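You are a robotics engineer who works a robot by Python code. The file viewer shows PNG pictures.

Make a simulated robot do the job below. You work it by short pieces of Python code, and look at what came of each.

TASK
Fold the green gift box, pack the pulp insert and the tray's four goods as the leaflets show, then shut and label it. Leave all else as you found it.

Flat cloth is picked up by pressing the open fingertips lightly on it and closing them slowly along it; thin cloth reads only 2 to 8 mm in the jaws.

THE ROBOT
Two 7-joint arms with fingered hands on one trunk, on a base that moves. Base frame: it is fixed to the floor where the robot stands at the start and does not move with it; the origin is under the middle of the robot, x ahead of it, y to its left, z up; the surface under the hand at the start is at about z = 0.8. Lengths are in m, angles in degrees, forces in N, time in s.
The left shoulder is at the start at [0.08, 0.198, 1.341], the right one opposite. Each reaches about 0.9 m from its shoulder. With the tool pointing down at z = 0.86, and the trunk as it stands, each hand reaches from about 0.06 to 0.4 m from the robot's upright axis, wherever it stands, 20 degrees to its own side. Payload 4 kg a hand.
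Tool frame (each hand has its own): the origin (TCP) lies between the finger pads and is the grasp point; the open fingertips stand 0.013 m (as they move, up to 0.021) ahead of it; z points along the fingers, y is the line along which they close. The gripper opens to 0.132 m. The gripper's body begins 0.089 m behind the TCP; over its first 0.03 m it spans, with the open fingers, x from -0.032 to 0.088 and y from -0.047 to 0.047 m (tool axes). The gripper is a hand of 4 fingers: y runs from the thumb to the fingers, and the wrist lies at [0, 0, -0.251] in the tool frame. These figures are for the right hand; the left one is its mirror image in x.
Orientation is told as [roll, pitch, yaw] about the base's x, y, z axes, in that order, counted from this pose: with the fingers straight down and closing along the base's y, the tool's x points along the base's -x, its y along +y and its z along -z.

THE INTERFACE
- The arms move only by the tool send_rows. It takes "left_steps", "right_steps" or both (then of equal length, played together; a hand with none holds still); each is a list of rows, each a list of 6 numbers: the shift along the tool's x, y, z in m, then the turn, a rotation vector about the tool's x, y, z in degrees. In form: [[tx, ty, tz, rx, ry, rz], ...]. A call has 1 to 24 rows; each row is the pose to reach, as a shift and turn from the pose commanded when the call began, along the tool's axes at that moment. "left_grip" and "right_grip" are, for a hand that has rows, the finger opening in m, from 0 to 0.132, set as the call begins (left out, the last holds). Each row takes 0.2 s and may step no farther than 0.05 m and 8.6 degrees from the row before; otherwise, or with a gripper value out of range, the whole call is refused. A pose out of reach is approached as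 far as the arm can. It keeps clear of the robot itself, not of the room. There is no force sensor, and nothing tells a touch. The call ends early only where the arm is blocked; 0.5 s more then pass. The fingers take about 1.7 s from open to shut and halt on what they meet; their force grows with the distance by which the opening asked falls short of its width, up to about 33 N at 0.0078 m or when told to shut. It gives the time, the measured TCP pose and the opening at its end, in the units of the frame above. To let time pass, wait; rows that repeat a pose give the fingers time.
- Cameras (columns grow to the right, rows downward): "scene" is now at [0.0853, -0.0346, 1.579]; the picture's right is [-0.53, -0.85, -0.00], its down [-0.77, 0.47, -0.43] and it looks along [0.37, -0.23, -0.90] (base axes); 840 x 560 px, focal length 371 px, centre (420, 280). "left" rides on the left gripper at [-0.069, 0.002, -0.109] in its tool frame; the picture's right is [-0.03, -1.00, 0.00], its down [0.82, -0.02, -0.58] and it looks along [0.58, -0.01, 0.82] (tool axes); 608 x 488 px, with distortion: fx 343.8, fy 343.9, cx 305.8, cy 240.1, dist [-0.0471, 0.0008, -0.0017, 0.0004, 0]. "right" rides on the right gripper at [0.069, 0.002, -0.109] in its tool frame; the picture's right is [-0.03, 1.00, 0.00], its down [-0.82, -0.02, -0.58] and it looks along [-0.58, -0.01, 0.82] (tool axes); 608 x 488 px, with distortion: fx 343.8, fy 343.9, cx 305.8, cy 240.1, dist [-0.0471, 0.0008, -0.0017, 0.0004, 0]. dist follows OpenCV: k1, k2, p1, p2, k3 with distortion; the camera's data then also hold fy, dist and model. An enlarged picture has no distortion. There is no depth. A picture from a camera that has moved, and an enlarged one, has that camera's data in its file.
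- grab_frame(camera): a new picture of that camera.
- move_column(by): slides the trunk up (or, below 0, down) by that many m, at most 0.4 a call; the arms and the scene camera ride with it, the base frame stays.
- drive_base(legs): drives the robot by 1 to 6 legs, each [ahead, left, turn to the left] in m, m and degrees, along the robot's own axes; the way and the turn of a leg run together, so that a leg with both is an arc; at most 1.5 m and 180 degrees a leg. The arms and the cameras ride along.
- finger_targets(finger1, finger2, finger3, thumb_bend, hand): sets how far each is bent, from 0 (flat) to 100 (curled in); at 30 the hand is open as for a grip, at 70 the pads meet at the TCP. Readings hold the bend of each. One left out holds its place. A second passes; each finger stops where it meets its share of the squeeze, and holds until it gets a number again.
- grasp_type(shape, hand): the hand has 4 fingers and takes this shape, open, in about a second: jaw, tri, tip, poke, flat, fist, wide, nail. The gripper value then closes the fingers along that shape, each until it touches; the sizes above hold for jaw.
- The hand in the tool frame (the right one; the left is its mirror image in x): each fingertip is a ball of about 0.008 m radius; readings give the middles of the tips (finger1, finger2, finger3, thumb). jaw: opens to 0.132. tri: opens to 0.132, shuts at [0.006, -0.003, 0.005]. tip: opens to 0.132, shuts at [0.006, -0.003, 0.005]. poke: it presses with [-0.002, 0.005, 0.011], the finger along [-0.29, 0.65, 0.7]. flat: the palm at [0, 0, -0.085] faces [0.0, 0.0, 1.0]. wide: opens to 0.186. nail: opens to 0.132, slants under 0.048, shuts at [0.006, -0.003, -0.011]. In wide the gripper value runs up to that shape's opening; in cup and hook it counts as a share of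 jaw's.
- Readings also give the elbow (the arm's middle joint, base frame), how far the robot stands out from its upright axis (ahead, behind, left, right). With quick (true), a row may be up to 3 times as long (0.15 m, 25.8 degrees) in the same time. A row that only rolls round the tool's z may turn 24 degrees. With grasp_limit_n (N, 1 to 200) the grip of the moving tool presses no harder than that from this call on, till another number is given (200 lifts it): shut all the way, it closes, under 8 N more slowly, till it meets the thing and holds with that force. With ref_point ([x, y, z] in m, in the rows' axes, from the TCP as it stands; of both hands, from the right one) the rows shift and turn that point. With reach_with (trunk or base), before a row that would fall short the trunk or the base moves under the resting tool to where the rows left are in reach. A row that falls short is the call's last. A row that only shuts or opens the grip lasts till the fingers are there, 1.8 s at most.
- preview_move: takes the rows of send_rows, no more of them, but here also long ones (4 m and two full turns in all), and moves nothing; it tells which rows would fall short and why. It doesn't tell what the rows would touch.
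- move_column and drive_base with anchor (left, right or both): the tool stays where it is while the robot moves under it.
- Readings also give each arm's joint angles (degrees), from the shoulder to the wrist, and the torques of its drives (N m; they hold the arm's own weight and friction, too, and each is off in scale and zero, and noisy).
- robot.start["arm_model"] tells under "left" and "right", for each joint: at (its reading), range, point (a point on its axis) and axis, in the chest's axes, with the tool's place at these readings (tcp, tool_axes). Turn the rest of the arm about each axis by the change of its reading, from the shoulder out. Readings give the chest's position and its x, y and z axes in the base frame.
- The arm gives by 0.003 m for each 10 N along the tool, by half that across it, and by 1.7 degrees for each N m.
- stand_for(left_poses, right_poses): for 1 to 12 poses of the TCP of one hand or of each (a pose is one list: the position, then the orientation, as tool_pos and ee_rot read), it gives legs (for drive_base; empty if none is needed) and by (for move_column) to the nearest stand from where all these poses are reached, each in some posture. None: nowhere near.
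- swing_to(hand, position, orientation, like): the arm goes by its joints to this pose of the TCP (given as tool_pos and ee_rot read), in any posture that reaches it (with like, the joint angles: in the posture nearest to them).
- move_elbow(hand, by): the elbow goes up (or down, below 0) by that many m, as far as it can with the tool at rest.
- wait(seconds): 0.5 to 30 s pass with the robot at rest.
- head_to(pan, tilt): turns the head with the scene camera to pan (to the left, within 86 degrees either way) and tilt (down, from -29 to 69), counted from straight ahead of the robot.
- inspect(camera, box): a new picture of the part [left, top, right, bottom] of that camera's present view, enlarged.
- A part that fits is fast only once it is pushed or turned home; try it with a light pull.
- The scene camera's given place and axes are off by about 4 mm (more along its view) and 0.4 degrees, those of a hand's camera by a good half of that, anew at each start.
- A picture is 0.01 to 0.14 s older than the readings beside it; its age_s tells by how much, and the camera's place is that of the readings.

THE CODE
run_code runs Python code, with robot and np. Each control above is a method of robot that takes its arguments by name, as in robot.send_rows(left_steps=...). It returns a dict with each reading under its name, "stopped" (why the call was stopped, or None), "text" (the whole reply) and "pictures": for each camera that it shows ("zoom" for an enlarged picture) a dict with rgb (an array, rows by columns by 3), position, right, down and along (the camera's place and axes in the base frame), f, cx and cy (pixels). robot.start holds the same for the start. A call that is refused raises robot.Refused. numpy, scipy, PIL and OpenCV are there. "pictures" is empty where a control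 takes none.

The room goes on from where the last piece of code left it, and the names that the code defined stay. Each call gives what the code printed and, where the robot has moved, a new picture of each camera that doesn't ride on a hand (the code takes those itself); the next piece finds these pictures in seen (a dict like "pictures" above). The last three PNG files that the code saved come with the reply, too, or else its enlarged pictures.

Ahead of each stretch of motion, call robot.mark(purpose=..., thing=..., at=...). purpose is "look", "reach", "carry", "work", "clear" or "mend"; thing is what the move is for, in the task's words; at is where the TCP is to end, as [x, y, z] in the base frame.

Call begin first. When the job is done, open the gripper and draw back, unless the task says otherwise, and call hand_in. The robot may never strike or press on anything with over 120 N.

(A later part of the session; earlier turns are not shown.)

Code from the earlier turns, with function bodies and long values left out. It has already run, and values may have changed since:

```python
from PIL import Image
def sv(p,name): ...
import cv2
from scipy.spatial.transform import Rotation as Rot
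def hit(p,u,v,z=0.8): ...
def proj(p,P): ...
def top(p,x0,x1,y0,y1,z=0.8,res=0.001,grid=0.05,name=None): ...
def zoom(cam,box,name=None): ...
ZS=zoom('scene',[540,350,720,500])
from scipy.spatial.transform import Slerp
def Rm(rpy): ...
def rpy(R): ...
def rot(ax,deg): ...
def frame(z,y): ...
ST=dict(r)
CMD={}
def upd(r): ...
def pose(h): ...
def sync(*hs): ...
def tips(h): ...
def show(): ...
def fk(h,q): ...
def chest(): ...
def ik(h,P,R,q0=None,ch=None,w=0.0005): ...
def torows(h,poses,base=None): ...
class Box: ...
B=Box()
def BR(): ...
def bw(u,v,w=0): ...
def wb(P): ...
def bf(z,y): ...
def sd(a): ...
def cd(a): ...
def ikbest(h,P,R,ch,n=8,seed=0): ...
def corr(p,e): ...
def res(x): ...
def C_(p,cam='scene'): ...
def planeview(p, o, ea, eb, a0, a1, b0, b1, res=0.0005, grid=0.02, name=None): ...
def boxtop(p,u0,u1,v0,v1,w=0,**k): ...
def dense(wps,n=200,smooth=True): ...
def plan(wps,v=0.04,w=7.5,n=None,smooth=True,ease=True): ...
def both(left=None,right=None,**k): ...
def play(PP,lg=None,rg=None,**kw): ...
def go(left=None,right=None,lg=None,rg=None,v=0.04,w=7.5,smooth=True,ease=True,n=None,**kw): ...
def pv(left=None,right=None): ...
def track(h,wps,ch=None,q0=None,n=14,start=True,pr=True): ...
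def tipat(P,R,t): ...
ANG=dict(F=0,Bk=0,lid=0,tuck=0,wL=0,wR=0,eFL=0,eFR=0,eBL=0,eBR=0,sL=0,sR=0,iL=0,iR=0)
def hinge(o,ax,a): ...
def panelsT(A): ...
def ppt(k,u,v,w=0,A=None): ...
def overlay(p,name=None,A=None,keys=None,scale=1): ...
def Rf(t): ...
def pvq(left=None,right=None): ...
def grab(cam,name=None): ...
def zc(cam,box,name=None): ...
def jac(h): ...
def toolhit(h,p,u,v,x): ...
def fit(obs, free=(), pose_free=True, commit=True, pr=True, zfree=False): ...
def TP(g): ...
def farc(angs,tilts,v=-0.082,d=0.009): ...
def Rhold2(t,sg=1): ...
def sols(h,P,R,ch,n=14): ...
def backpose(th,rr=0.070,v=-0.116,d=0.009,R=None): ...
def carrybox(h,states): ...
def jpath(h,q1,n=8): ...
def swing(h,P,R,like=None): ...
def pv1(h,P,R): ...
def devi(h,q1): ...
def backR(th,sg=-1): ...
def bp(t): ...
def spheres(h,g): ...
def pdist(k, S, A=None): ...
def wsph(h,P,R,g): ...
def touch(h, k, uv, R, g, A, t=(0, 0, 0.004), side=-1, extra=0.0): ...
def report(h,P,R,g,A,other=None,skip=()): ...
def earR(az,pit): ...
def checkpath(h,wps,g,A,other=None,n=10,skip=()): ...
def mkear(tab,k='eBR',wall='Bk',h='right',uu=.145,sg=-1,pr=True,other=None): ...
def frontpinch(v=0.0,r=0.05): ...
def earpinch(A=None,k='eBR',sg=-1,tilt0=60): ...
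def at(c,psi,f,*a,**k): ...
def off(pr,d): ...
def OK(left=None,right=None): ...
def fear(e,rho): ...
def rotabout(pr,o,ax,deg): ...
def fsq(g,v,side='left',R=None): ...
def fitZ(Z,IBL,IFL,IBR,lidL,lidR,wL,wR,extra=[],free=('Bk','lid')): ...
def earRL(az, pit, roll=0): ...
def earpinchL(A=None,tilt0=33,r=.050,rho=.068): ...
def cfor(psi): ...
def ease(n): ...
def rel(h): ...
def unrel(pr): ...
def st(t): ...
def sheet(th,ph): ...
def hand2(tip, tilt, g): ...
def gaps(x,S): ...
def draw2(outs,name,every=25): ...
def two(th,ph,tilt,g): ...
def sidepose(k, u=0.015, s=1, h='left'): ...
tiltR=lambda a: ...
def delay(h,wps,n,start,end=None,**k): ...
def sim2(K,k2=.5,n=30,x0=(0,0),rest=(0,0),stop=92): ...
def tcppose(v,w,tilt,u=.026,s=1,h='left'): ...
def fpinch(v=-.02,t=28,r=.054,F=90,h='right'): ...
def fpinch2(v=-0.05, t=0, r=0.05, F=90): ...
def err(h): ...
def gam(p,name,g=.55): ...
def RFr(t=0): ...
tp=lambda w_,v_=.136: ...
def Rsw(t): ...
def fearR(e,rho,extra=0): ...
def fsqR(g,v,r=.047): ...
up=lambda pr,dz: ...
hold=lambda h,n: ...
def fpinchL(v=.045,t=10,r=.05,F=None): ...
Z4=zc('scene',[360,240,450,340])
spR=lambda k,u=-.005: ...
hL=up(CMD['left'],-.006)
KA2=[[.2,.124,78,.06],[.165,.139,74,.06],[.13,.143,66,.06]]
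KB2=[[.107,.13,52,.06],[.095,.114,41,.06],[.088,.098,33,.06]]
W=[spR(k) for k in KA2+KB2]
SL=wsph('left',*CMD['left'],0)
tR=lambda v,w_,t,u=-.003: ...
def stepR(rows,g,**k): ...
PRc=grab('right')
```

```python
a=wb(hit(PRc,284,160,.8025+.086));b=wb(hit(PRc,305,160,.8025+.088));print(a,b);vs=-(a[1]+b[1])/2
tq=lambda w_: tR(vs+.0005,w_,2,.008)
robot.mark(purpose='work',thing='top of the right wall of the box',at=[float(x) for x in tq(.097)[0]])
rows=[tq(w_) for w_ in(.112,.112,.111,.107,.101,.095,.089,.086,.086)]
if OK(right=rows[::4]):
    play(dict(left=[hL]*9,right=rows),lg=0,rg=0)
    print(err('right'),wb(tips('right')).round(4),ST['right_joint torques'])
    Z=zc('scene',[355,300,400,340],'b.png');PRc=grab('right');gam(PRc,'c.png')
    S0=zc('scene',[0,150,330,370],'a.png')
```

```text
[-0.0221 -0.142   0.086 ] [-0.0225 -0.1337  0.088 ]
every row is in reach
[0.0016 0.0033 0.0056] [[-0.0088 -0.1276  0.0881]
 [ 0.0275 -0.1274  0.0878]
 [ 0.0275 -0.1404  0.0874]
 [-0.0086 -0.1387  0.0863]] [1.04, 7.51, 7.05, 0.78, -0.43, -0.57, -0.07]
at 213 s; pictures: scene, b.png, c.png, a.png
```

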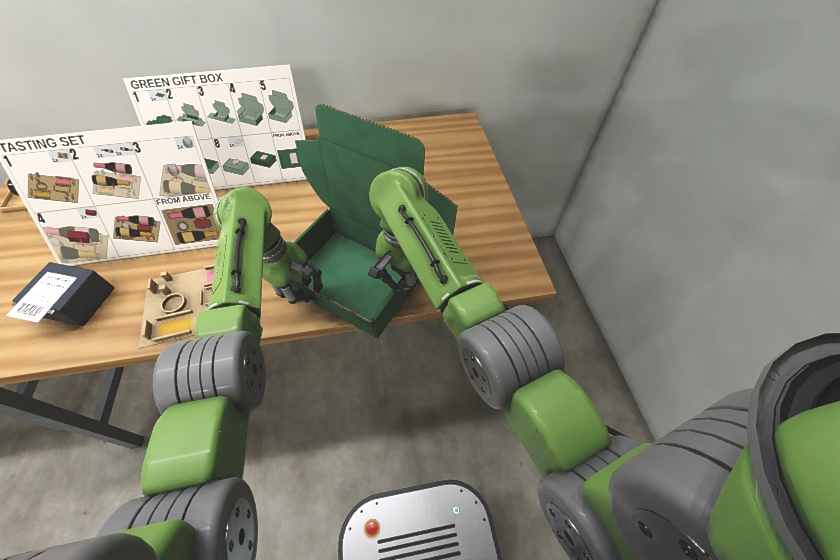

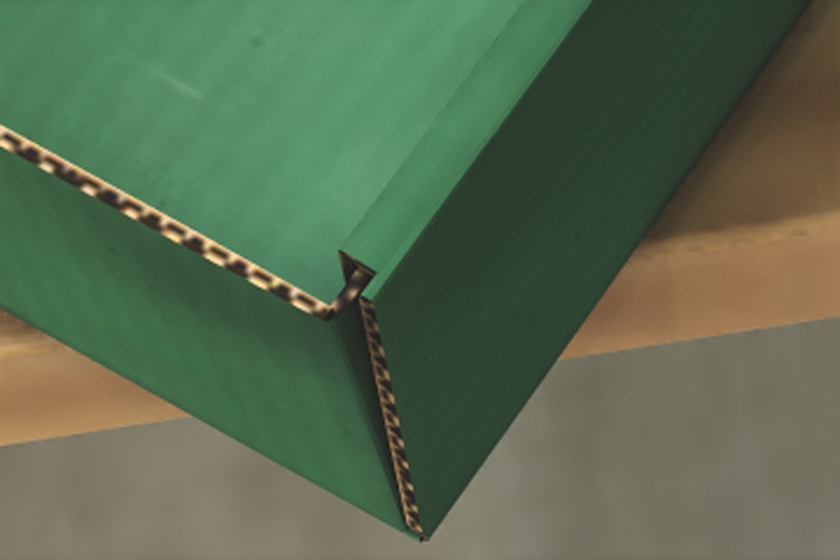

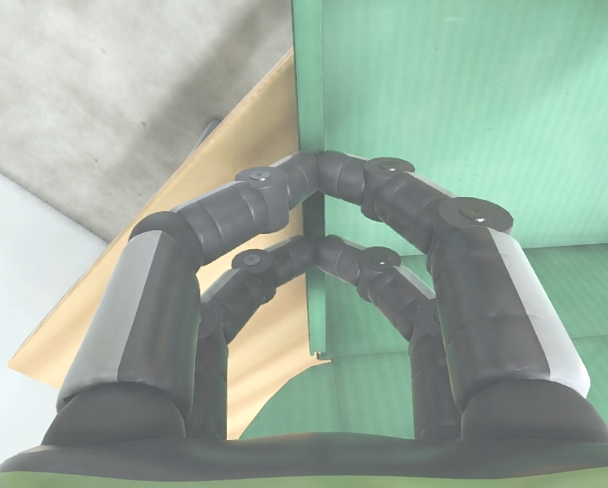

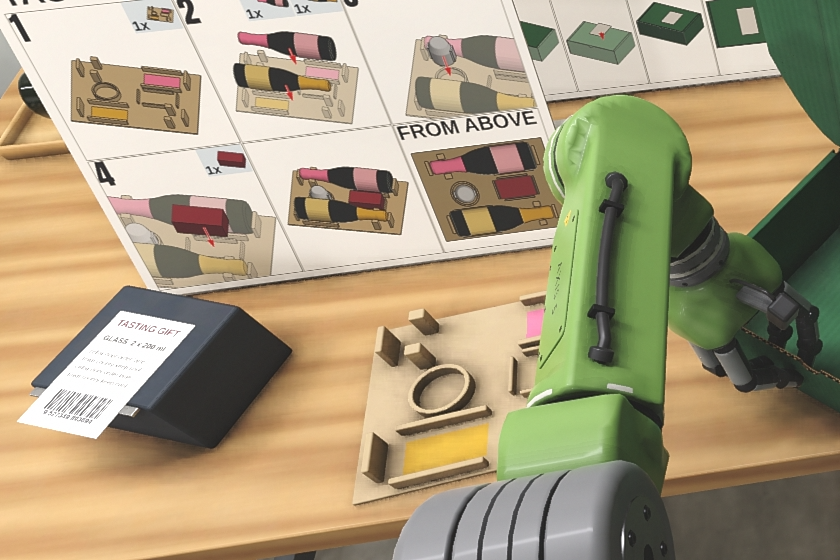

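```python
print({k:robot.start[k] for k in robot.start if 'tool_pos' in k or 'ee_rot' in k or 'joint angles' in k or 'stands' in k or 'chest' in k})
S1=grab('scene')
for px in [(141,441),(120,368),(100,423),(5,392),(485,385),(520,310)]: print(px,hit(S1,*px,.02).round(3))
zc('scene',[0,340,240,500],'a.png');zc('scene',[440,280,600,400],'b.png')
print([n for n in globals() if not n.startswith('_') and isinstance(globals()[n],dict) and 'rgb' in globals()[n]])
import os;print(sorted(f for f in os.listdir('.') if f.endswith('.png')))
```

```text
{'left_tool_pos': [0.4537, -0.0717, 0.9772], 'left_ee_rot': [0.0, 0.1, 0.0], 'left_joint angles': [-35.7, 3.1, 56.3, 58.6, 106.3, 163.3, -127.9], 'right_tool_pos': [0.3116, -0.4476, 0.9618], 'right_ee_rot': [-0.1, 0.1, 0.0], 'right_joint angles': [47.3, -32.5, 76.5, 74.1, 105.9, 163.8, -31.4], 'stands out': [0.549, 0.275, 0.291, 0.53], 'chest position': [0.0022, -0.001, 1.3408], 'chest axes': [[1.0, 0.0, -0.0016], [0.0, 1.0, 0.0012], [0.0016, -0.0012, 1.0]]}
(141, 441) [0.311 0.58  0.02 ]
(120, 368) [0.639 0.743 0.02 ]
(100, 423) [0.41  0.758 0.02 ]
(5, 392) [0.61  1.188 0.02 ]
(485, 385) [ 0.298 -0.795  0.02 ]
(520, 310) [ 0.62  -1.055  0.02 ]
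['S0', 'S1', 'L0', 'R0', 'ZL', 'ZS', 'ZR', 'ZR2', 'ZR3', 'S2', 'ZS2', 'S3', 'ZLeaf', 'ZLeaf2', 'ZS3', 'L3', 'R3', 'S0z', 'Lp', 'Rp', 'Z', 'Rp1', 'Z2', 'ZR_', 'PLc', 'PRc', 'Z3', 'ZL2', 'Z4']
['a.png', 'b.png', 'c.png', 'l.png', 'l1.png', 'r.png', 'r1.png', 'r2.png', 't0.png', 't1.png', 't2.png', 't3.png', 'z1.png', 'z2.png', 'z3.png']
at 213 s; pictures: a.png, b.png
```

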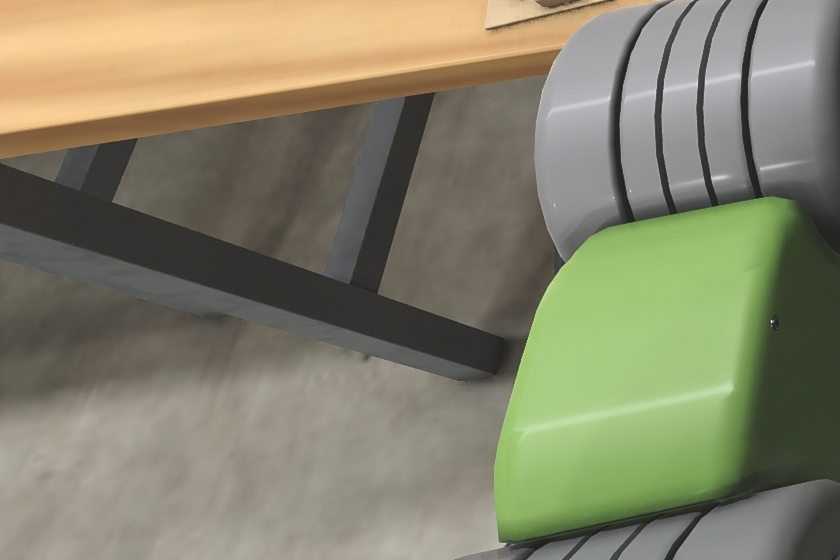

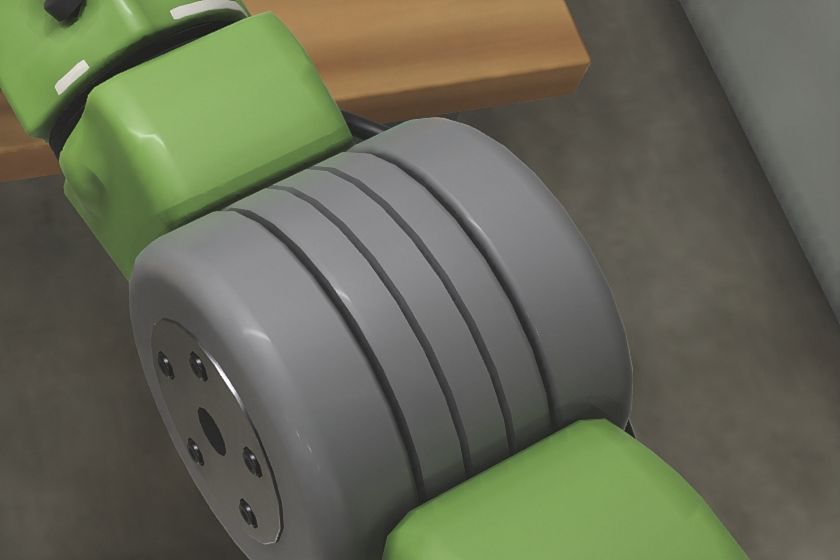

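```python
def sheetv(names,name,cols=3):
    ims=[cv2.resize(globals()[n]['rgb'],(600,400)) for n in names]
    for im,n in zip(ims,names): cv2.putText(im,n,(5,20),0,.7,(255,0,0),2)
    while len(ims)%cols: ims.append(ims[0]*0)
    Image.fromarray(np.vstack([np.hstack(ims[i:i+cols]) for i in range(0,len(ims),cols)])).save(name)
sheetv(['L0','ZS','S2','ZS2','S3','ZLeaf','ZLeaf2','ZS3','L3'],'a.png')
```

```text
at 213 s; pictures: a.png
```

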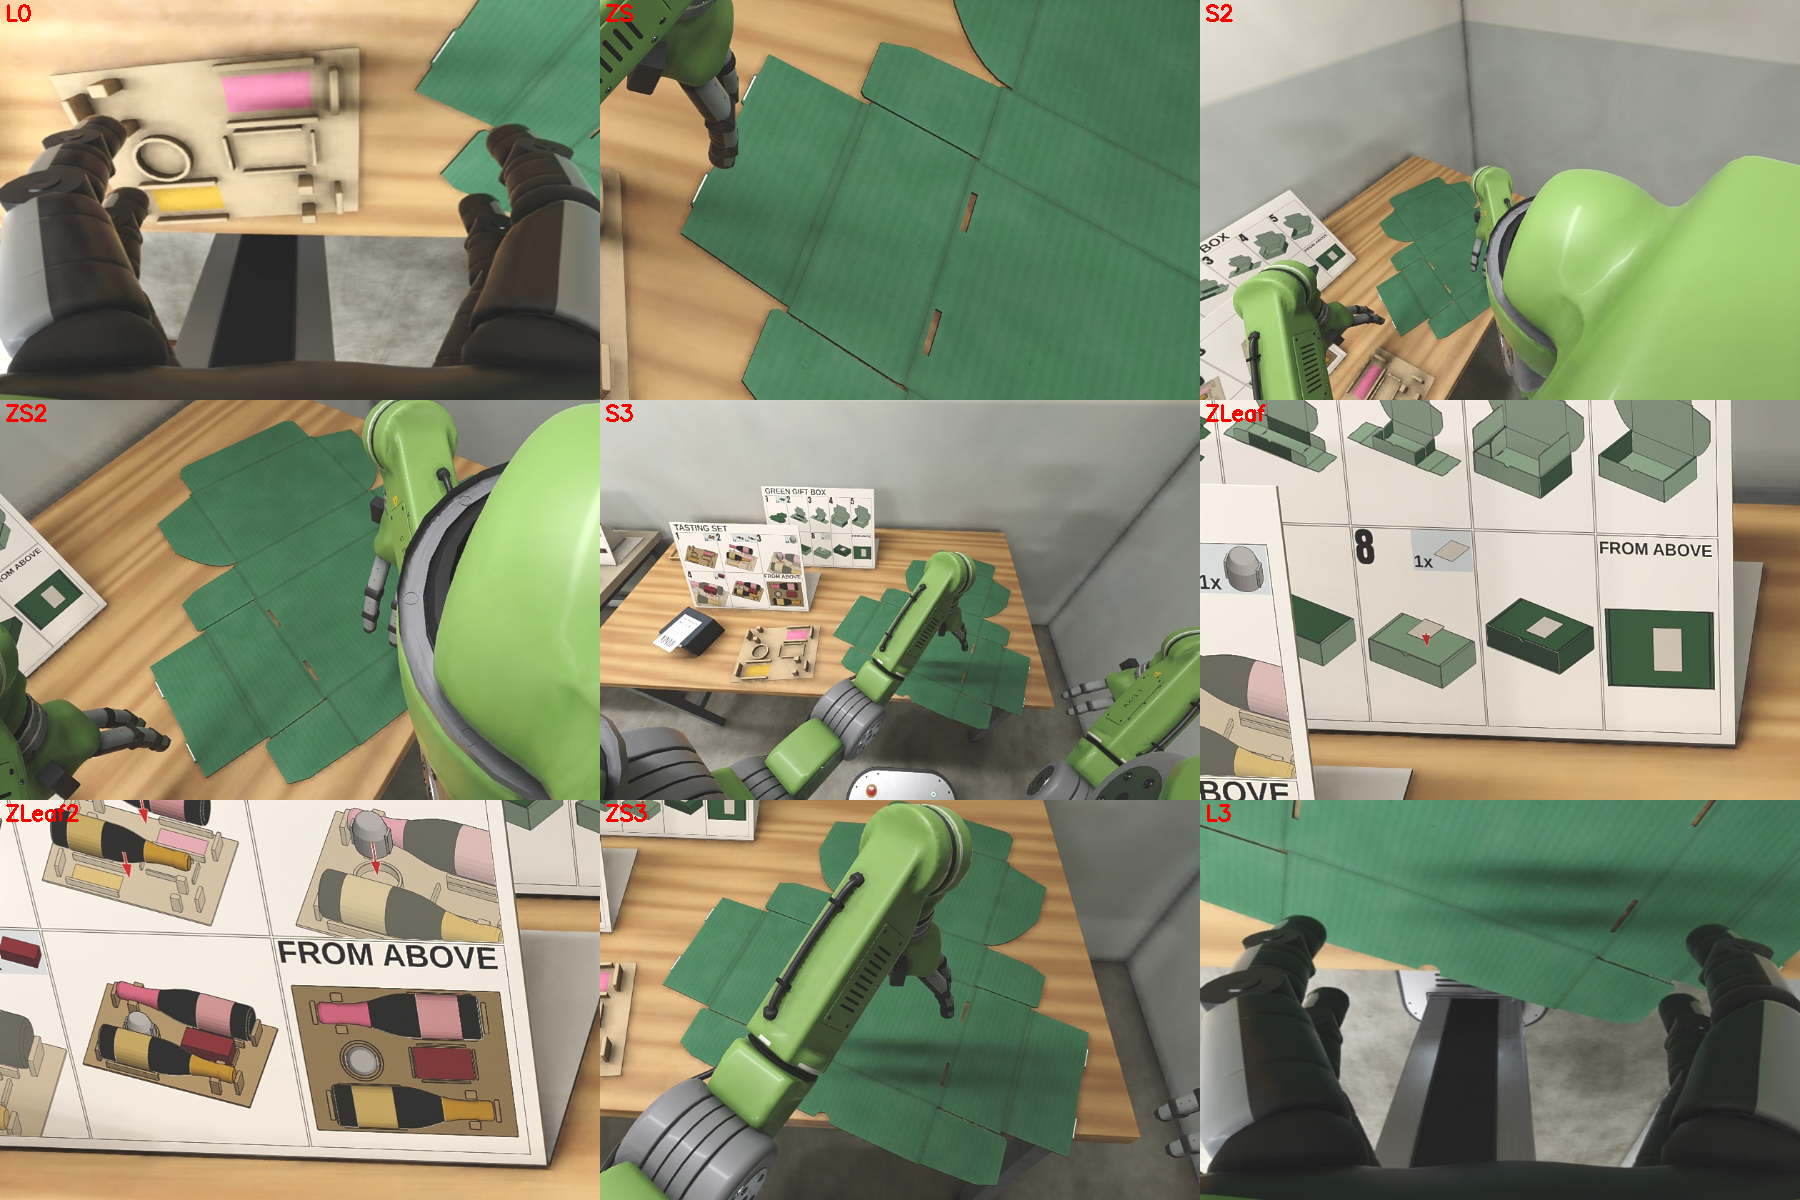

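```python
def fkw(h,q,ch=None):
    c,C=ch or chest();p,R,pts=fk(h,np.array(q,float));return c+C@p,C@R,c+pts@C.T
for q in([25,-20,55,55,30,-75,0],[30,-15,55,50,30,-80,0],[35,-15,60,50,25,-85,0]):
    p,R,pts=fkw('right',q);print(q,(p-[-.2686,-.427,0]).round(3),rpy(R).round(0),R[:,2].round(2),(pts[[3,5]]-[-.2686,-.427,0]).round(2).tolist())
Z=zc('scene',[200,170,530,390]);overlay(Z,'b.png')
```

```text
[25, -20, 55, 55, 30, -75, 0] [ 0.534 -0.367  0.781] [ 28.  -1. -96.] [ 0.46 -0.06 -0.88] [[0.14, -0.22, 1.04], [0.42, -0.35, 1.0]]
[30, -15, 55, 50, 30, -80, 0] [ 0.521 -0.415  0.78 ] [ 23.  -2. -99.] [ 0.39 -0.09 -0.92] [[0.16, -0.24, 1.05], [0.42, -0.39, 1.01]]
[35, -15, 60, 50, 25, -85, 0] [ 0.497 -0.484  0.819] [  22.   -9. -102.] [ 0.33 -0.22 -0.92] [[0.16, -0.25, 1.06], [0.41, -0.43, 1.05]]
at 213 s; pictures: b.png
```

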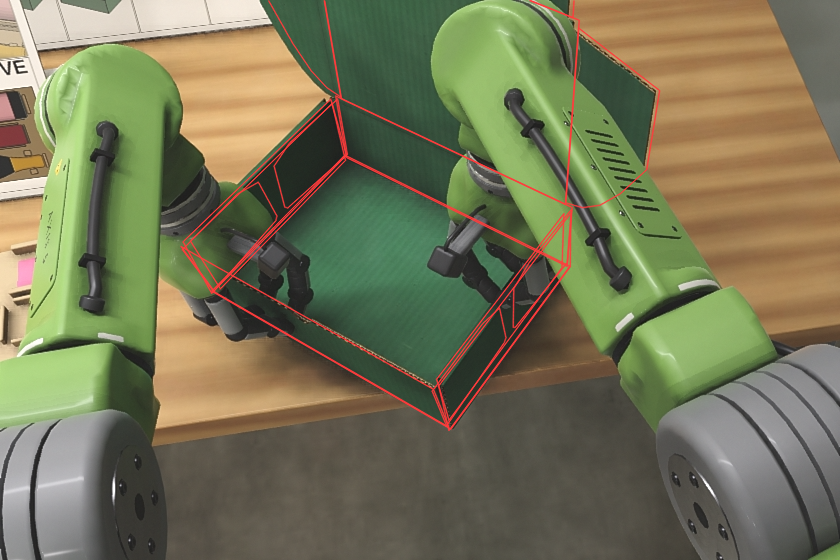

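```python
def basepose(): 
    x,y,h=ST['robot x, y, heading'];return np.array([x,y,0.]),rot('z',h)
def relw(p,R):
    o,Rb=basepose();return o+Rb@np.array(p),Rb@R
park=relw([.39,-.48,.94],Rm([14,0,-100]))
r0=CMD['right'];Rr=Slerp([0,1],Rot.from_matrix([r0[1],park[1]]))([0,.3,.7]).as_matrix()
WR=[(r0[0]+[-.003,-.002,.032],Rr[0]),(np.array([.215,-.56,.935]),Rr[1]),(np.array([.16,-.74,.94]),Rr[2]),park]
track('right',WR,n=7);checkpath('right',[r0]+WR,0,{},None,10)
B.c[:2]=(.3755,-.3645)
c3=np.array([.40,-.36])
CMD['left']=up(hL,.005)
WC=carrybox('left',[[*c3,0]]);track('left',WC,n=3);CMD['left']=hL
print(OK(left=WC,right=WR))
```

```text
0.0000 [ -16.    6.   72.   18.   39. -115.    6.] elb [-0.01 -0.57  1.15] wr [ 0.28 -0.48  1.14]
0.0000 [ -14.   -7.   88.   20.   43. -121.   14.] elb [-0.04 -0.58  1.16] wr [ 0.25 -0.51  1.18]
0.0000 [  -8.  -29.   94.   43.   46. -127.   22.] elb [-0.11 -0.61  1.13] wr [ 0.19 -0.57  1.19]
0.0000 [   1.  -40.   94.   56.   48. -129.   23.] elb [-0.14 -0.62  1.12] wr [ 0.16 -0.63  1.19]
0.0000 [  13.  -45.   94.   62.   48. -128.   20.] elb [-0.16 -0.63  1.11] wr [ 0.13 -0.69  1.19]
0.0000 [  25.  -45.   93.   63.   49. -126.   15.] elb [-0.16 -0.64  1.11] wr [ 0.11 -0.76  1.19]
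0.0000 [  37.  -40.   91.   60.   51. -125.   11.] elb [-0.15 -0.65  1.11] wr [ 0.08 -0.83  1.19]
0.0000 [  47.  -31.   88.   54.   52. -124.    8.] elb [-0.14 -0.68  1.11] wr [ 0.06 -0.89  1.18]
0 [ 0.008 -0.138  0.086] {'eBR': (-0.004, (0.178, -0.221), 22), 'eFR': (0.001, (-0.177, -0.236), 0), 'sR': (-0.007, (-0.01, -0.223), 11), 'iR': (-0.01, (-0.01, -0.23), 0)}
1 [ 0.005 -0.158  0.125] {}
2 [ 0.002 -0.217  0.131] {}
3 [ 0.012 -0.27   0.133] {}
4 [ 0.031 -0.32   0.136] {}
5 [ 0.056 -0.37   0.137] {}
6 [ 0.082 -0.421  0.137] {}
7 [ 0.108 -0.47   0.137] {}
8 [ 0.135 -0.52   0.137] {}
9 [ 0.164 -0.57   0.137] {}
0.0000 [   1.   19.   51.   20.   48. -115.   -5.] elb [ 0.03 -0.22  1.13] wr [ 0.34 -0.22  1.1 ]
0.0000 [  -1.   10.   60.   22.   48. -113.   10.] elb [ 0.01 -0.23  1.12] wr [ 0.31 -0.23  1.1 ]
0.0000 [  -3.    3.   66.   24.   46. -110.   24.] elb [-0.01 -0.24  1.12] wr [ 0.29 -0.25  1.1 ]
0.0000 [  -6.   -1.   70.   25.   43. -107.   38.] elb [-0.03 -0.24  1.12] wr [ 0.28 -0.27  1.1 ]
every row is in reach
True
at 213 s; pictures: scene
```

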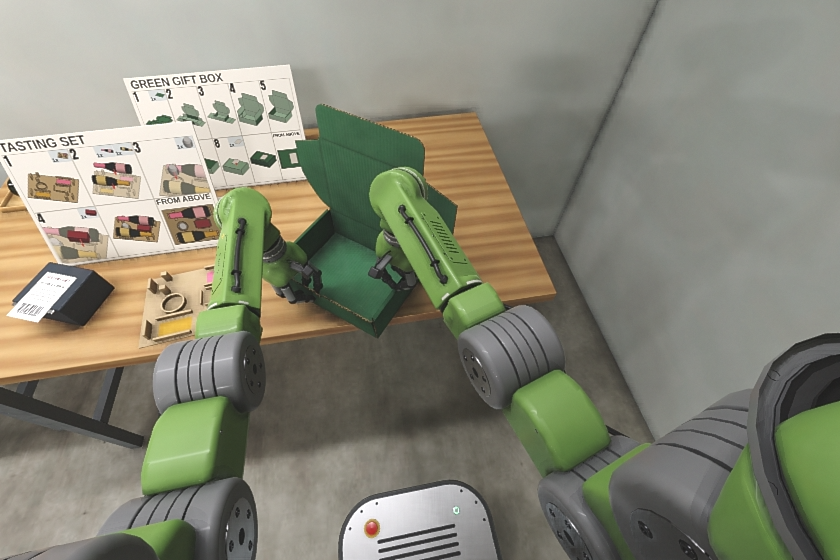

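```python
park=relw([.42,-.56,.92],Rm([36,0,-125]))
Rr=Slerp([0,1],Rot.from_matrix([r0[1],park[1]]))([0,.3,.7]).as_matrix()
WR=[(r0[0]+[-.002,-.003,.03],Rr[0]),(np.array([.245,-.56,.92]),Rr[1]),(np.array([.21,-.76,.92]),Rr[2]),park]
track('right',WR,n=7);checkpath('right',[r0]+WR,0,{},None,12)
print(OK(left=WC,right=WR))
```

```text
0.0000 [ -16.    6.   72.   18.   39. -115.    6.] elb [-0.01 -0.57  1.15] wr [ 0.28 -0.48  1.14]
0.0000 [ -14.  -13.   89.   26.   38. -116.   16.] elb [-0.06 -0.59  1.14] wr [ 0.24 -0.52  1.17]
0.0000 [  -7.  -35.   94.   46.   33. -110.   21.] elb [-0.12 -0.61  1.12] wr [ 0.18 -0.58  1.16]
0.0000 [   3.  -45.   94.   57.   29. -103.   21.] elb [-0.16 -0.62  1.11] wr [ 0.14 -0.64  1.16]
0.0000 [ 15. -50.  91.  64.  27. -96.  19.] elb [-0.18 -0.62  1.1 ] wr [ 0.11 -0.7   1.15]
0.0000 [ 27. -50.  89.  65.  28. -90.  14.] elb [-0.19 -0.63  1.1 ] wr [ 0.09 -0.76  1.14]
0.0000 [ 40. -45.  86.  62.  31. -85.   9.] elb [-0.17 -0.64  1.09] wr [ 0.06 -0.83  1.13]
0.0000 [ 51. -35.  82.  56.  34. -81.   6.] elb [-0.16 -0.66  1.09] wr [ 0.03 -0.9   1.12]
0 [ 0.009 -0.14   0.086] {'eBR': (-0.005, (0.178, -0.22), 22), 'eFR': (0.001, (-0.177, -0.237), 0), 'sR': (-0.006, (-0.009, -0.223), 11), 'iR': (-0.008, (0.027, -0.23), 22)}
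1 [ 0.011 -0.158  0.117] {}
2 [ 0.02  -0.203  0.117] {}
3 [ 0.036 -0.246  0.118] {}
4 [ 0.058 -0.286  0.118] {}
5 [ 0.085 -0.328  0.118] {}
6 [ 0.113 -0.371  0.118] {}
7 [ 0.14  -0.416  0.118] {}
8 [ 0.165 -0.462  0.118] {}
9 [ 0.19  -0.51   0.118] {}
10 [ 0.215 -0.56   0.118] {}
11 [ 0.24  -0.612  0.118] {}
every row is in reach
True
at 213 s; pictures: scene
```

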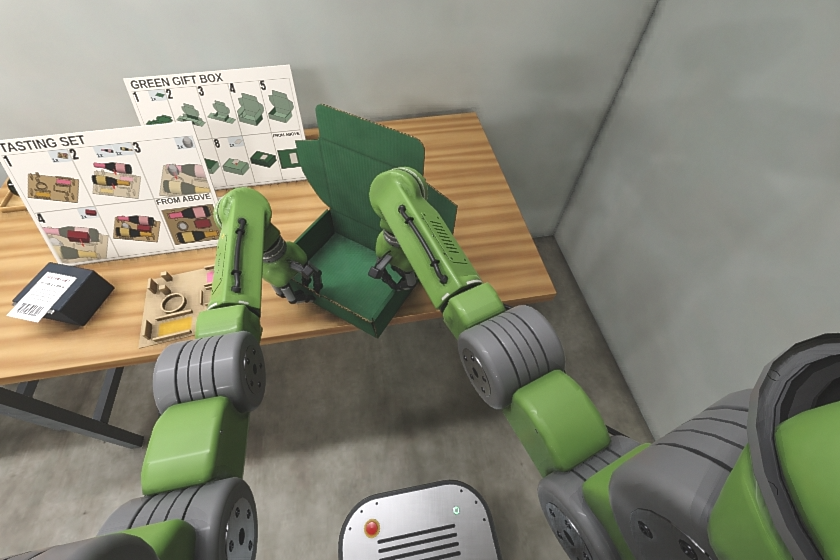

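```python
park=relw([.45,-.55,.95],Rm([28,0,-125]))
Rr=Slerp([0,1],Rot.from_matrix([r0[1],park[1]]))([0,.2,.6]).as_matrix()
WR=[(r0[0]+[-.002,-.003,.03],Rr[0]),(np.array([.275,-.56,.925]),Rr[1]),(np.array([.26,-.77,.94]),Rr[2]),park]
track('right',WR,n=6)
Rrows=plan([r0]+WR[:1],n=3)+[WR[0]]*0;Rrows+=plan([WR[0],WR[1]],n=6,ease=False)+plan(WR[1:],v=.045)
N=len(Rrows);Lrows=[up(hL,.002),up(hL,.005)]+plan([up(hL,.005)]+WC,n=9,v=.02,w=6);Lrows+=[Lrows[-1]]*(N-len(Lrows))
for i in range(N):
    t=0 if i<2 else min(1,np.degrees(Rot.from_matrix(Lrows[i][1]@hL[1].T).magnitude())/41)
    rp=at(B.c[:2]+(c3-B.c[:2])*t,-41+41*t,report,'right',*Rrows[i],0,{})
    if rp: print(i,rp)
if OK(left=WC,right=WR):
    robot.mark(purpose='carry',thing='green gift box',at=[float(x) for x in WC[-1][0]])
    play(dict(left=Lrows,right=Rrows),lg=0,rg=0)
    B.c[:2]=c3;B.psi=0;show()
    Z=zc('scene',[200,170,530,390]);overlay(Z,'b.png');Z3=zc('scene',[400,220,480,310]);gam(Z3,'a.png',.45)
```

```text
0.0000 [ -16.    6.   72.   18.   39. -115.    6.] elb [-0.01 -0.57  1.15] wr [ 0.28 -0.48  1.14]
0.0000 [ -10.  -10.   87.   24.   40. -118.   13.] elb [-0.05 -0.6   1.15] wr [ 0.25 -0.54  1.17]
0.0000 [   1.  -22.   92.   34.   38. -114.   15.] elb [-0.08 -0.62  1.14] wr [ 0.22 -0.63  1.18]
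0.0000 [  12.  -26.   93.   39.   36. -110.   16.] elb [-0.1  -0.64  1.13] wr [ 0.2  -0.7   1.18]
0.0000 [  23.  -27.   93.   40.   34. -104.   16.] elb [-0.11 -0.66  1.13] wr [ 0.17 -0.78  1.18]
0.0000 [ 35. -28.  92.  42.  33. -99.  16.] elb [-0.12 -0.67  1.13] wr [ 0.13 -0.84  1.18]
0.0000 [ 46. -26.  90.  41.  33. -94.  17.] elb [-0.12 -0.69  1.12] wr [ 0.09 -0.91  1.17]
0 {'eBR': (0.001, (0.185, -0.221), 22), 'eFR': (0.008, (-0.184, -0.238), 0), 'sR': (-0.001, (-0.009, -0.231), 11), 'iR': (-0.002, (-0.009, -0.223), 0)}
every row is in reach
left [ 0.2925 -0.3172  0.852 ] [3.9, -10.2, -91.5] grip 0.0003 err [-0.0021  0.0017  0.0017] q [-5.3, -2.7, 69.9, 26.6, 44.6, -108.1, 38.6]
right [ 0.1847 -0.974   0.9483] [27.9, -0.2, -124.7] grip 0.0 err [-0.0005 -0.0002 -0.0017] q [45.7, -27.5, 92.7, 39.8, 32.7, -92.6, 17.1]
base [-0.2687, -0.427, 0.4] chest [-0.2688, -0.4296, 1.3135] stopped None t 218.6
at 219 s; pictures: scene, b.png, a.png
```

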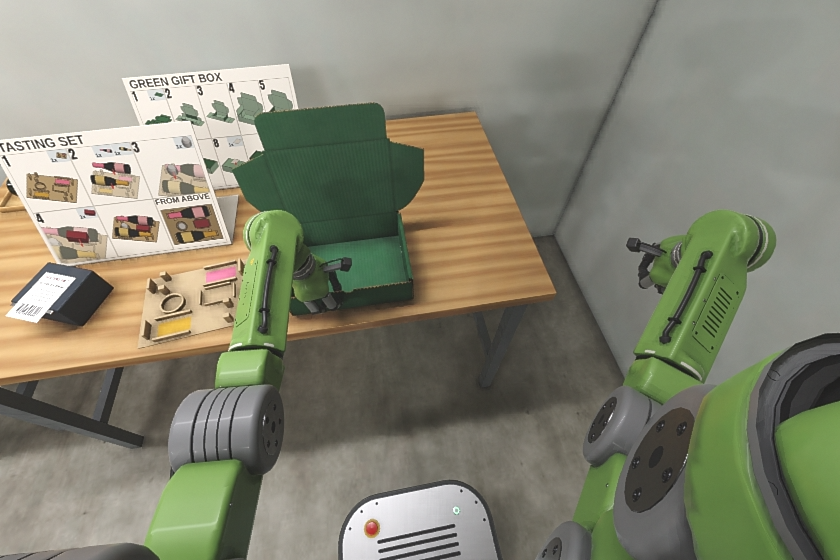

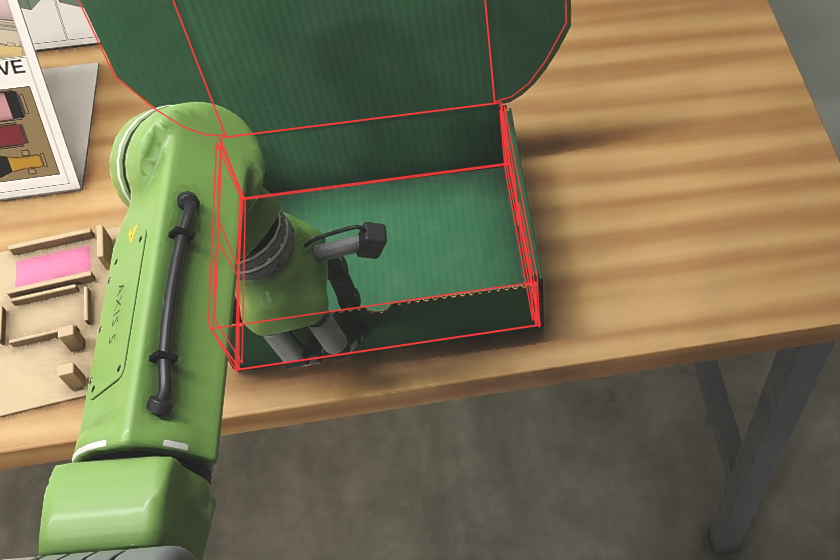

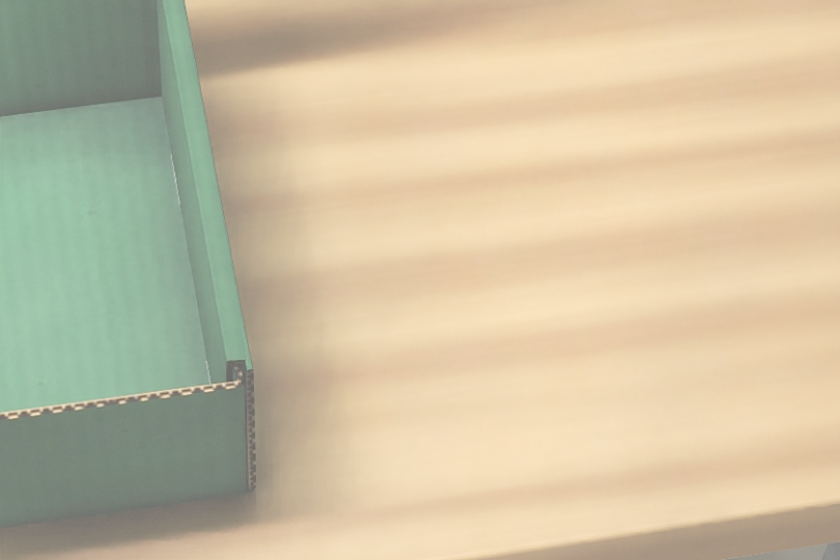

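```python
l0=CMD['left'];Rins=Rm([0,0,-174])
Rl=Slerp([0,1],Rot.from_matrix([l0[1],Rm([0,-6,-172])]))([0,.08,1]).as_matrix()
WL=[(off(l0,.03)[0],Rl[0]),(off(l0,.058)[0],Rl[1]),(np.array([.335,-.275,.925]),Rl[2])]
track('left',WL,n=5);checkpath('left',[l0]+WL,.04,{},None,8)
if OK(left=WL):
    robot.mark(purpose='clear',thing='green gift box',at=[float(x) for x in WL[-1][0]])
    L=[l0]+plan([l0]+WL,v=.025,w=8.3)
    play(dict(left=L),lg=.04);show()
    PLc=grab('left');gam(PLc,'a.png')
    print(proj(PLc,[bw(.055,-.132),bw(-.055,-.132),bw(.055,.132),bw(-.055,.132)]))
```

```text
0.0000 [  -6.   -2.   69.   26.   44. -107.   39.] elb [-0.03 -0.25  1.11] wr [ 0.28 -0.27  1.1 ]
0.0000 [  -5.   -3.   77.   25.   49. -118.   39.] elb [-0.03 -0.24  1.14] wr [ 0.28 -0.27  1.15]
0.0000 [  -4.    2.   74.   24.   53. -124.   24.] elb [-0.01 -0.24  1.14] wr [ 0.29 -0.26  1.16]
0.0000 [  -4.   10.   68.   23.   54. -129.    8.] elb [ 0.01 -0.24  1.15] wr [ 0.31 -0.26  1.17]
0.0000 [  -4.   18.   60.   23.   54. -133.   -9.] elb [ 0.03 -0.25  1.15] wr [ 0.34 -0.27  1.17]
0.0000 [  -5.   27.   50.   23.   51. -134.  -28.] elb [ 0.06 -0.25  1.16] wr [ 0.36 -0.27  1.17]
0 [-0.105  0.041  0.048] {}
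1 [-0.109  0.048  0.091] {}
2 [-0.109  0.053  0.108] {}
3 [-0.107  0.059  0.113] {}
4 [-0.101  0.065  0.118] {}
5 [-0.092  0.071  0.12 ] {}
6 [-0.08   0.078  0.122] {}
7 [-0.065  0.085  0.123] {}
every row is in reach
left [ 0.3329 -0.2724  0.926 ] [-0.1, -6.0, -171.8] grip 0.0408 err [-0.0021  0.0026  0.001 ] q [-4.3, 25.1, 52.5, 22.2, 50.8, -133.6, -28.1]
right [ 0.1846 -0.9752  0.948 ] [27.9, -0.1, -124.7] grip 0.0 err [-0.0006 -0.0014 -0.002 ] q [45.9, -27.6, 92.8, 39.9, 32.9, -92.7, 16.9]
base [-0.2686, -0.427, 0.4] chest [-0.2683, -0.4296, 1.3135] stopped None t 222.9
[[ 23.0892 247.5138]
 [-11.4458 110.8321]
 [334.0164 291.4204]
 [365.633  170.2028]]
at 223 s; pictures: scene, a.png
```

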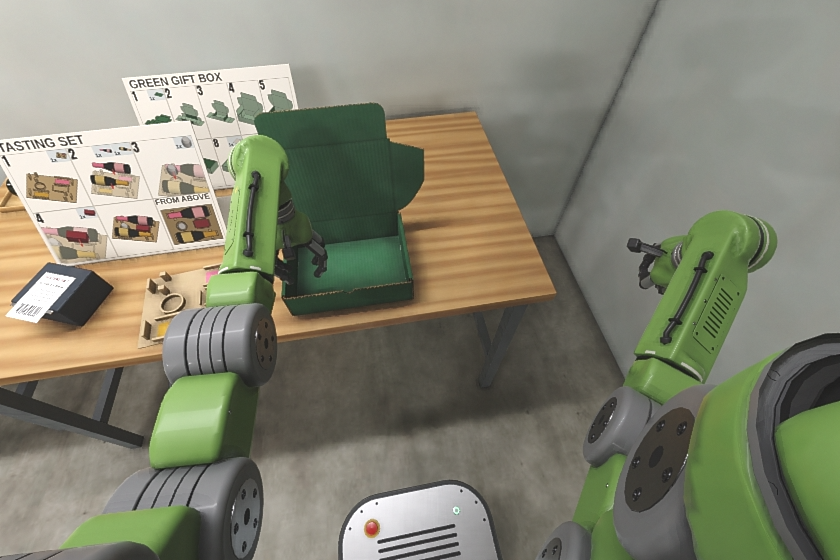

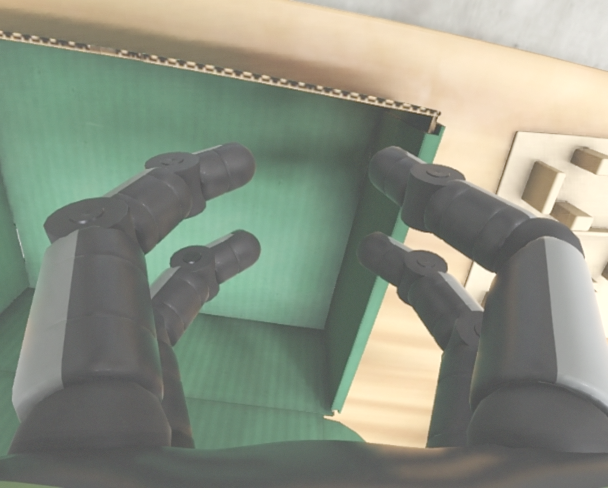

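```python
ZL=zc('left',[0,210,80,274]);gam(ZL,'a.png',.6)
ZI=zc('scene',[125,250,275,355],'b.png');gam(zc('left',[330,130,400,220]),'c.png',.45)
```

```text
at 223 s; pictures: a.png, b.png, c.png
```

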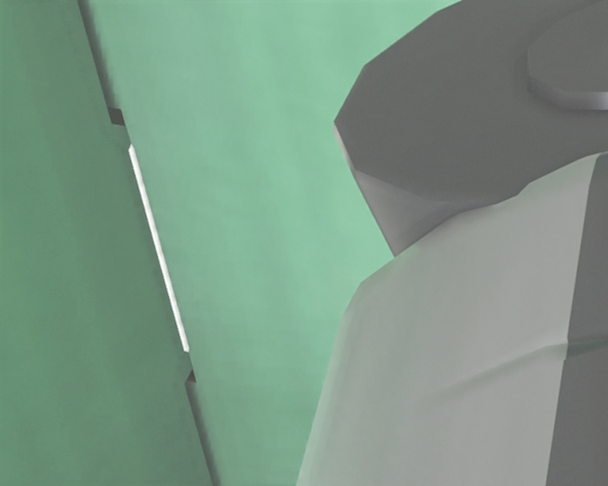

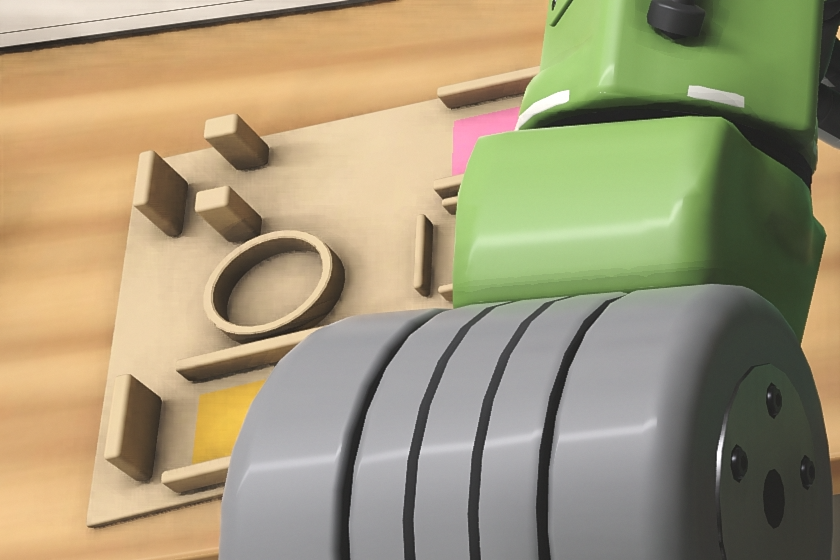

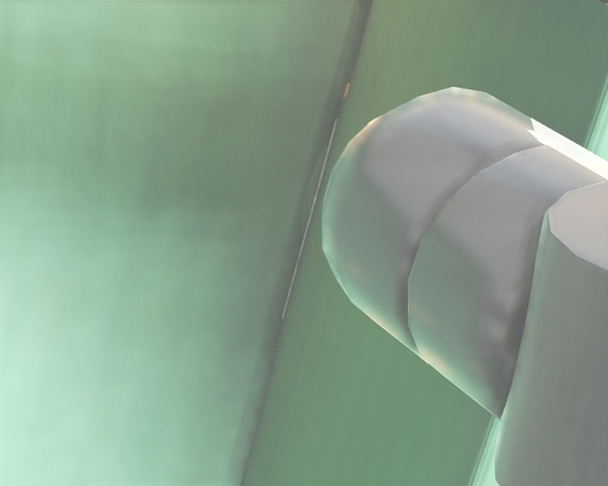

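```python
print(list(ST.keys()))
ZL=zc('left',[4,220,44,268]);gam(ZL,'a.png',.6)
print(wb(ZL['position']),ZL['f'],ZL['rgb'].shape)
for n in('ZS','ZS2','ZR','ZR2','ZR3','S0z','ZR_','Z4'):
    p=globals()[n];print(n,np.round(p['position'],2),round(p['f']))
sv(Z4,'b.png')
Image.fromarray(cv2.resize(ZS['rgb'][60:340,100:260],None,fx=4,fy=4,interpolation=cv2.INTER_CUBIC)).save('c.png')
```

```text
['stopped', 'text', 'clock', 'left_tool_pos', 'left_ee_rot', 'left_grip_width', 'left_shape', 'left_bend', 'left_fingertips', 'left_joint angles', 'left_joint torques', 'left_elbow', 'right_tool_pos', 'right_ee_rot', 'right_grip_width', 'right_shape', 'right_bend', 'right_fingertips', 'right_joint angles', 'right_joint torques', 'right_elbow', 'trunk travel left (down, up)', 'robot x, y, heading', 'stands out', 'chest position', 'chest axes', 'head pan, tilt', 'pictures', "left joints allow a turn about the tool's z of", "right joints allow a turn about the tool's z of", 'stopped in row 9 (right hand)', 'right hand out of reach, approached as far as the arm can', 'stopped in row 8 (left hand)']
[-0.1231  0.0767  0.2386] 3344.3 (486, 608, 3)
ZS [0.11 0.02 1.6 ] 1385
ZS2 [ 0.07 -0.07  1.6 ] 831
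ZR [ 0.24 -0.44  1.07] 642
ZR2 [ 0.24 -0.44  1.07] 644
ZR3 [ 0.24 -0.44  1.07] 651
S0z [ 0.09 -0.03  1.58] 866
ZR_ [ 0.15 -0.6   1.08] 679
Z4 [-0.16 -0.44  1.56] 2078
at 223 s; pictures: a.png, b.png, c.png
```

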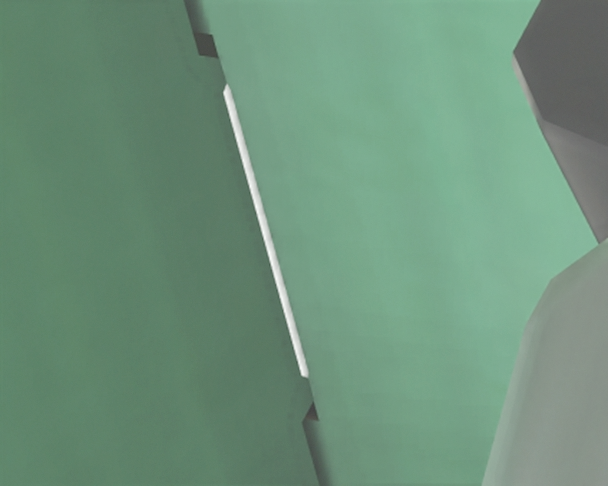

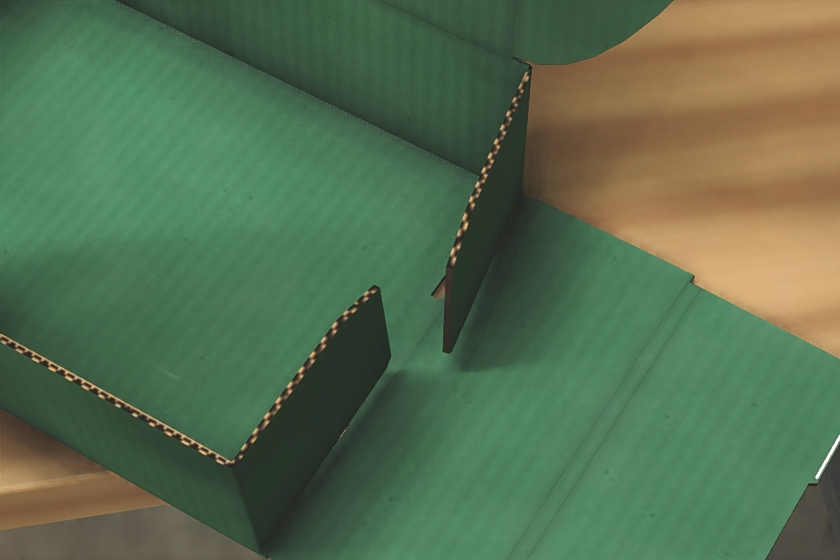

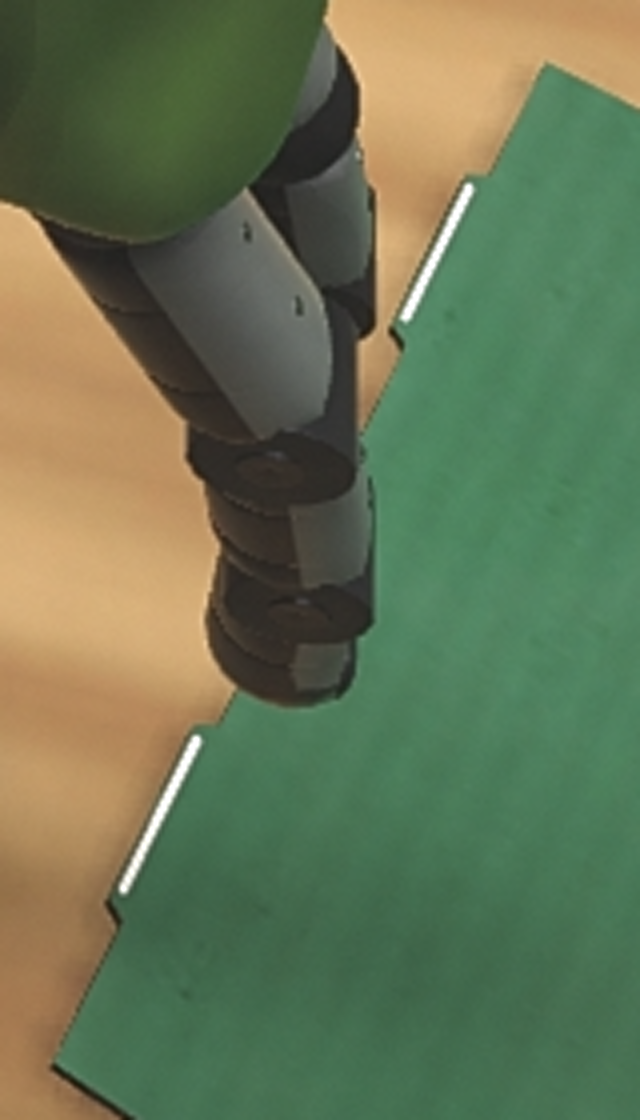

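```python
Z=zc('scene',[260,200,440,320]);overlay(Z,'a.png',keys=['F','Bk','sL','sR','base']);overlay(PLc,'b.png',keys=['F','Bk','sL','sR','base'],scale=2)
```

```text
at 223 s; pictures: a.png, b.png
```

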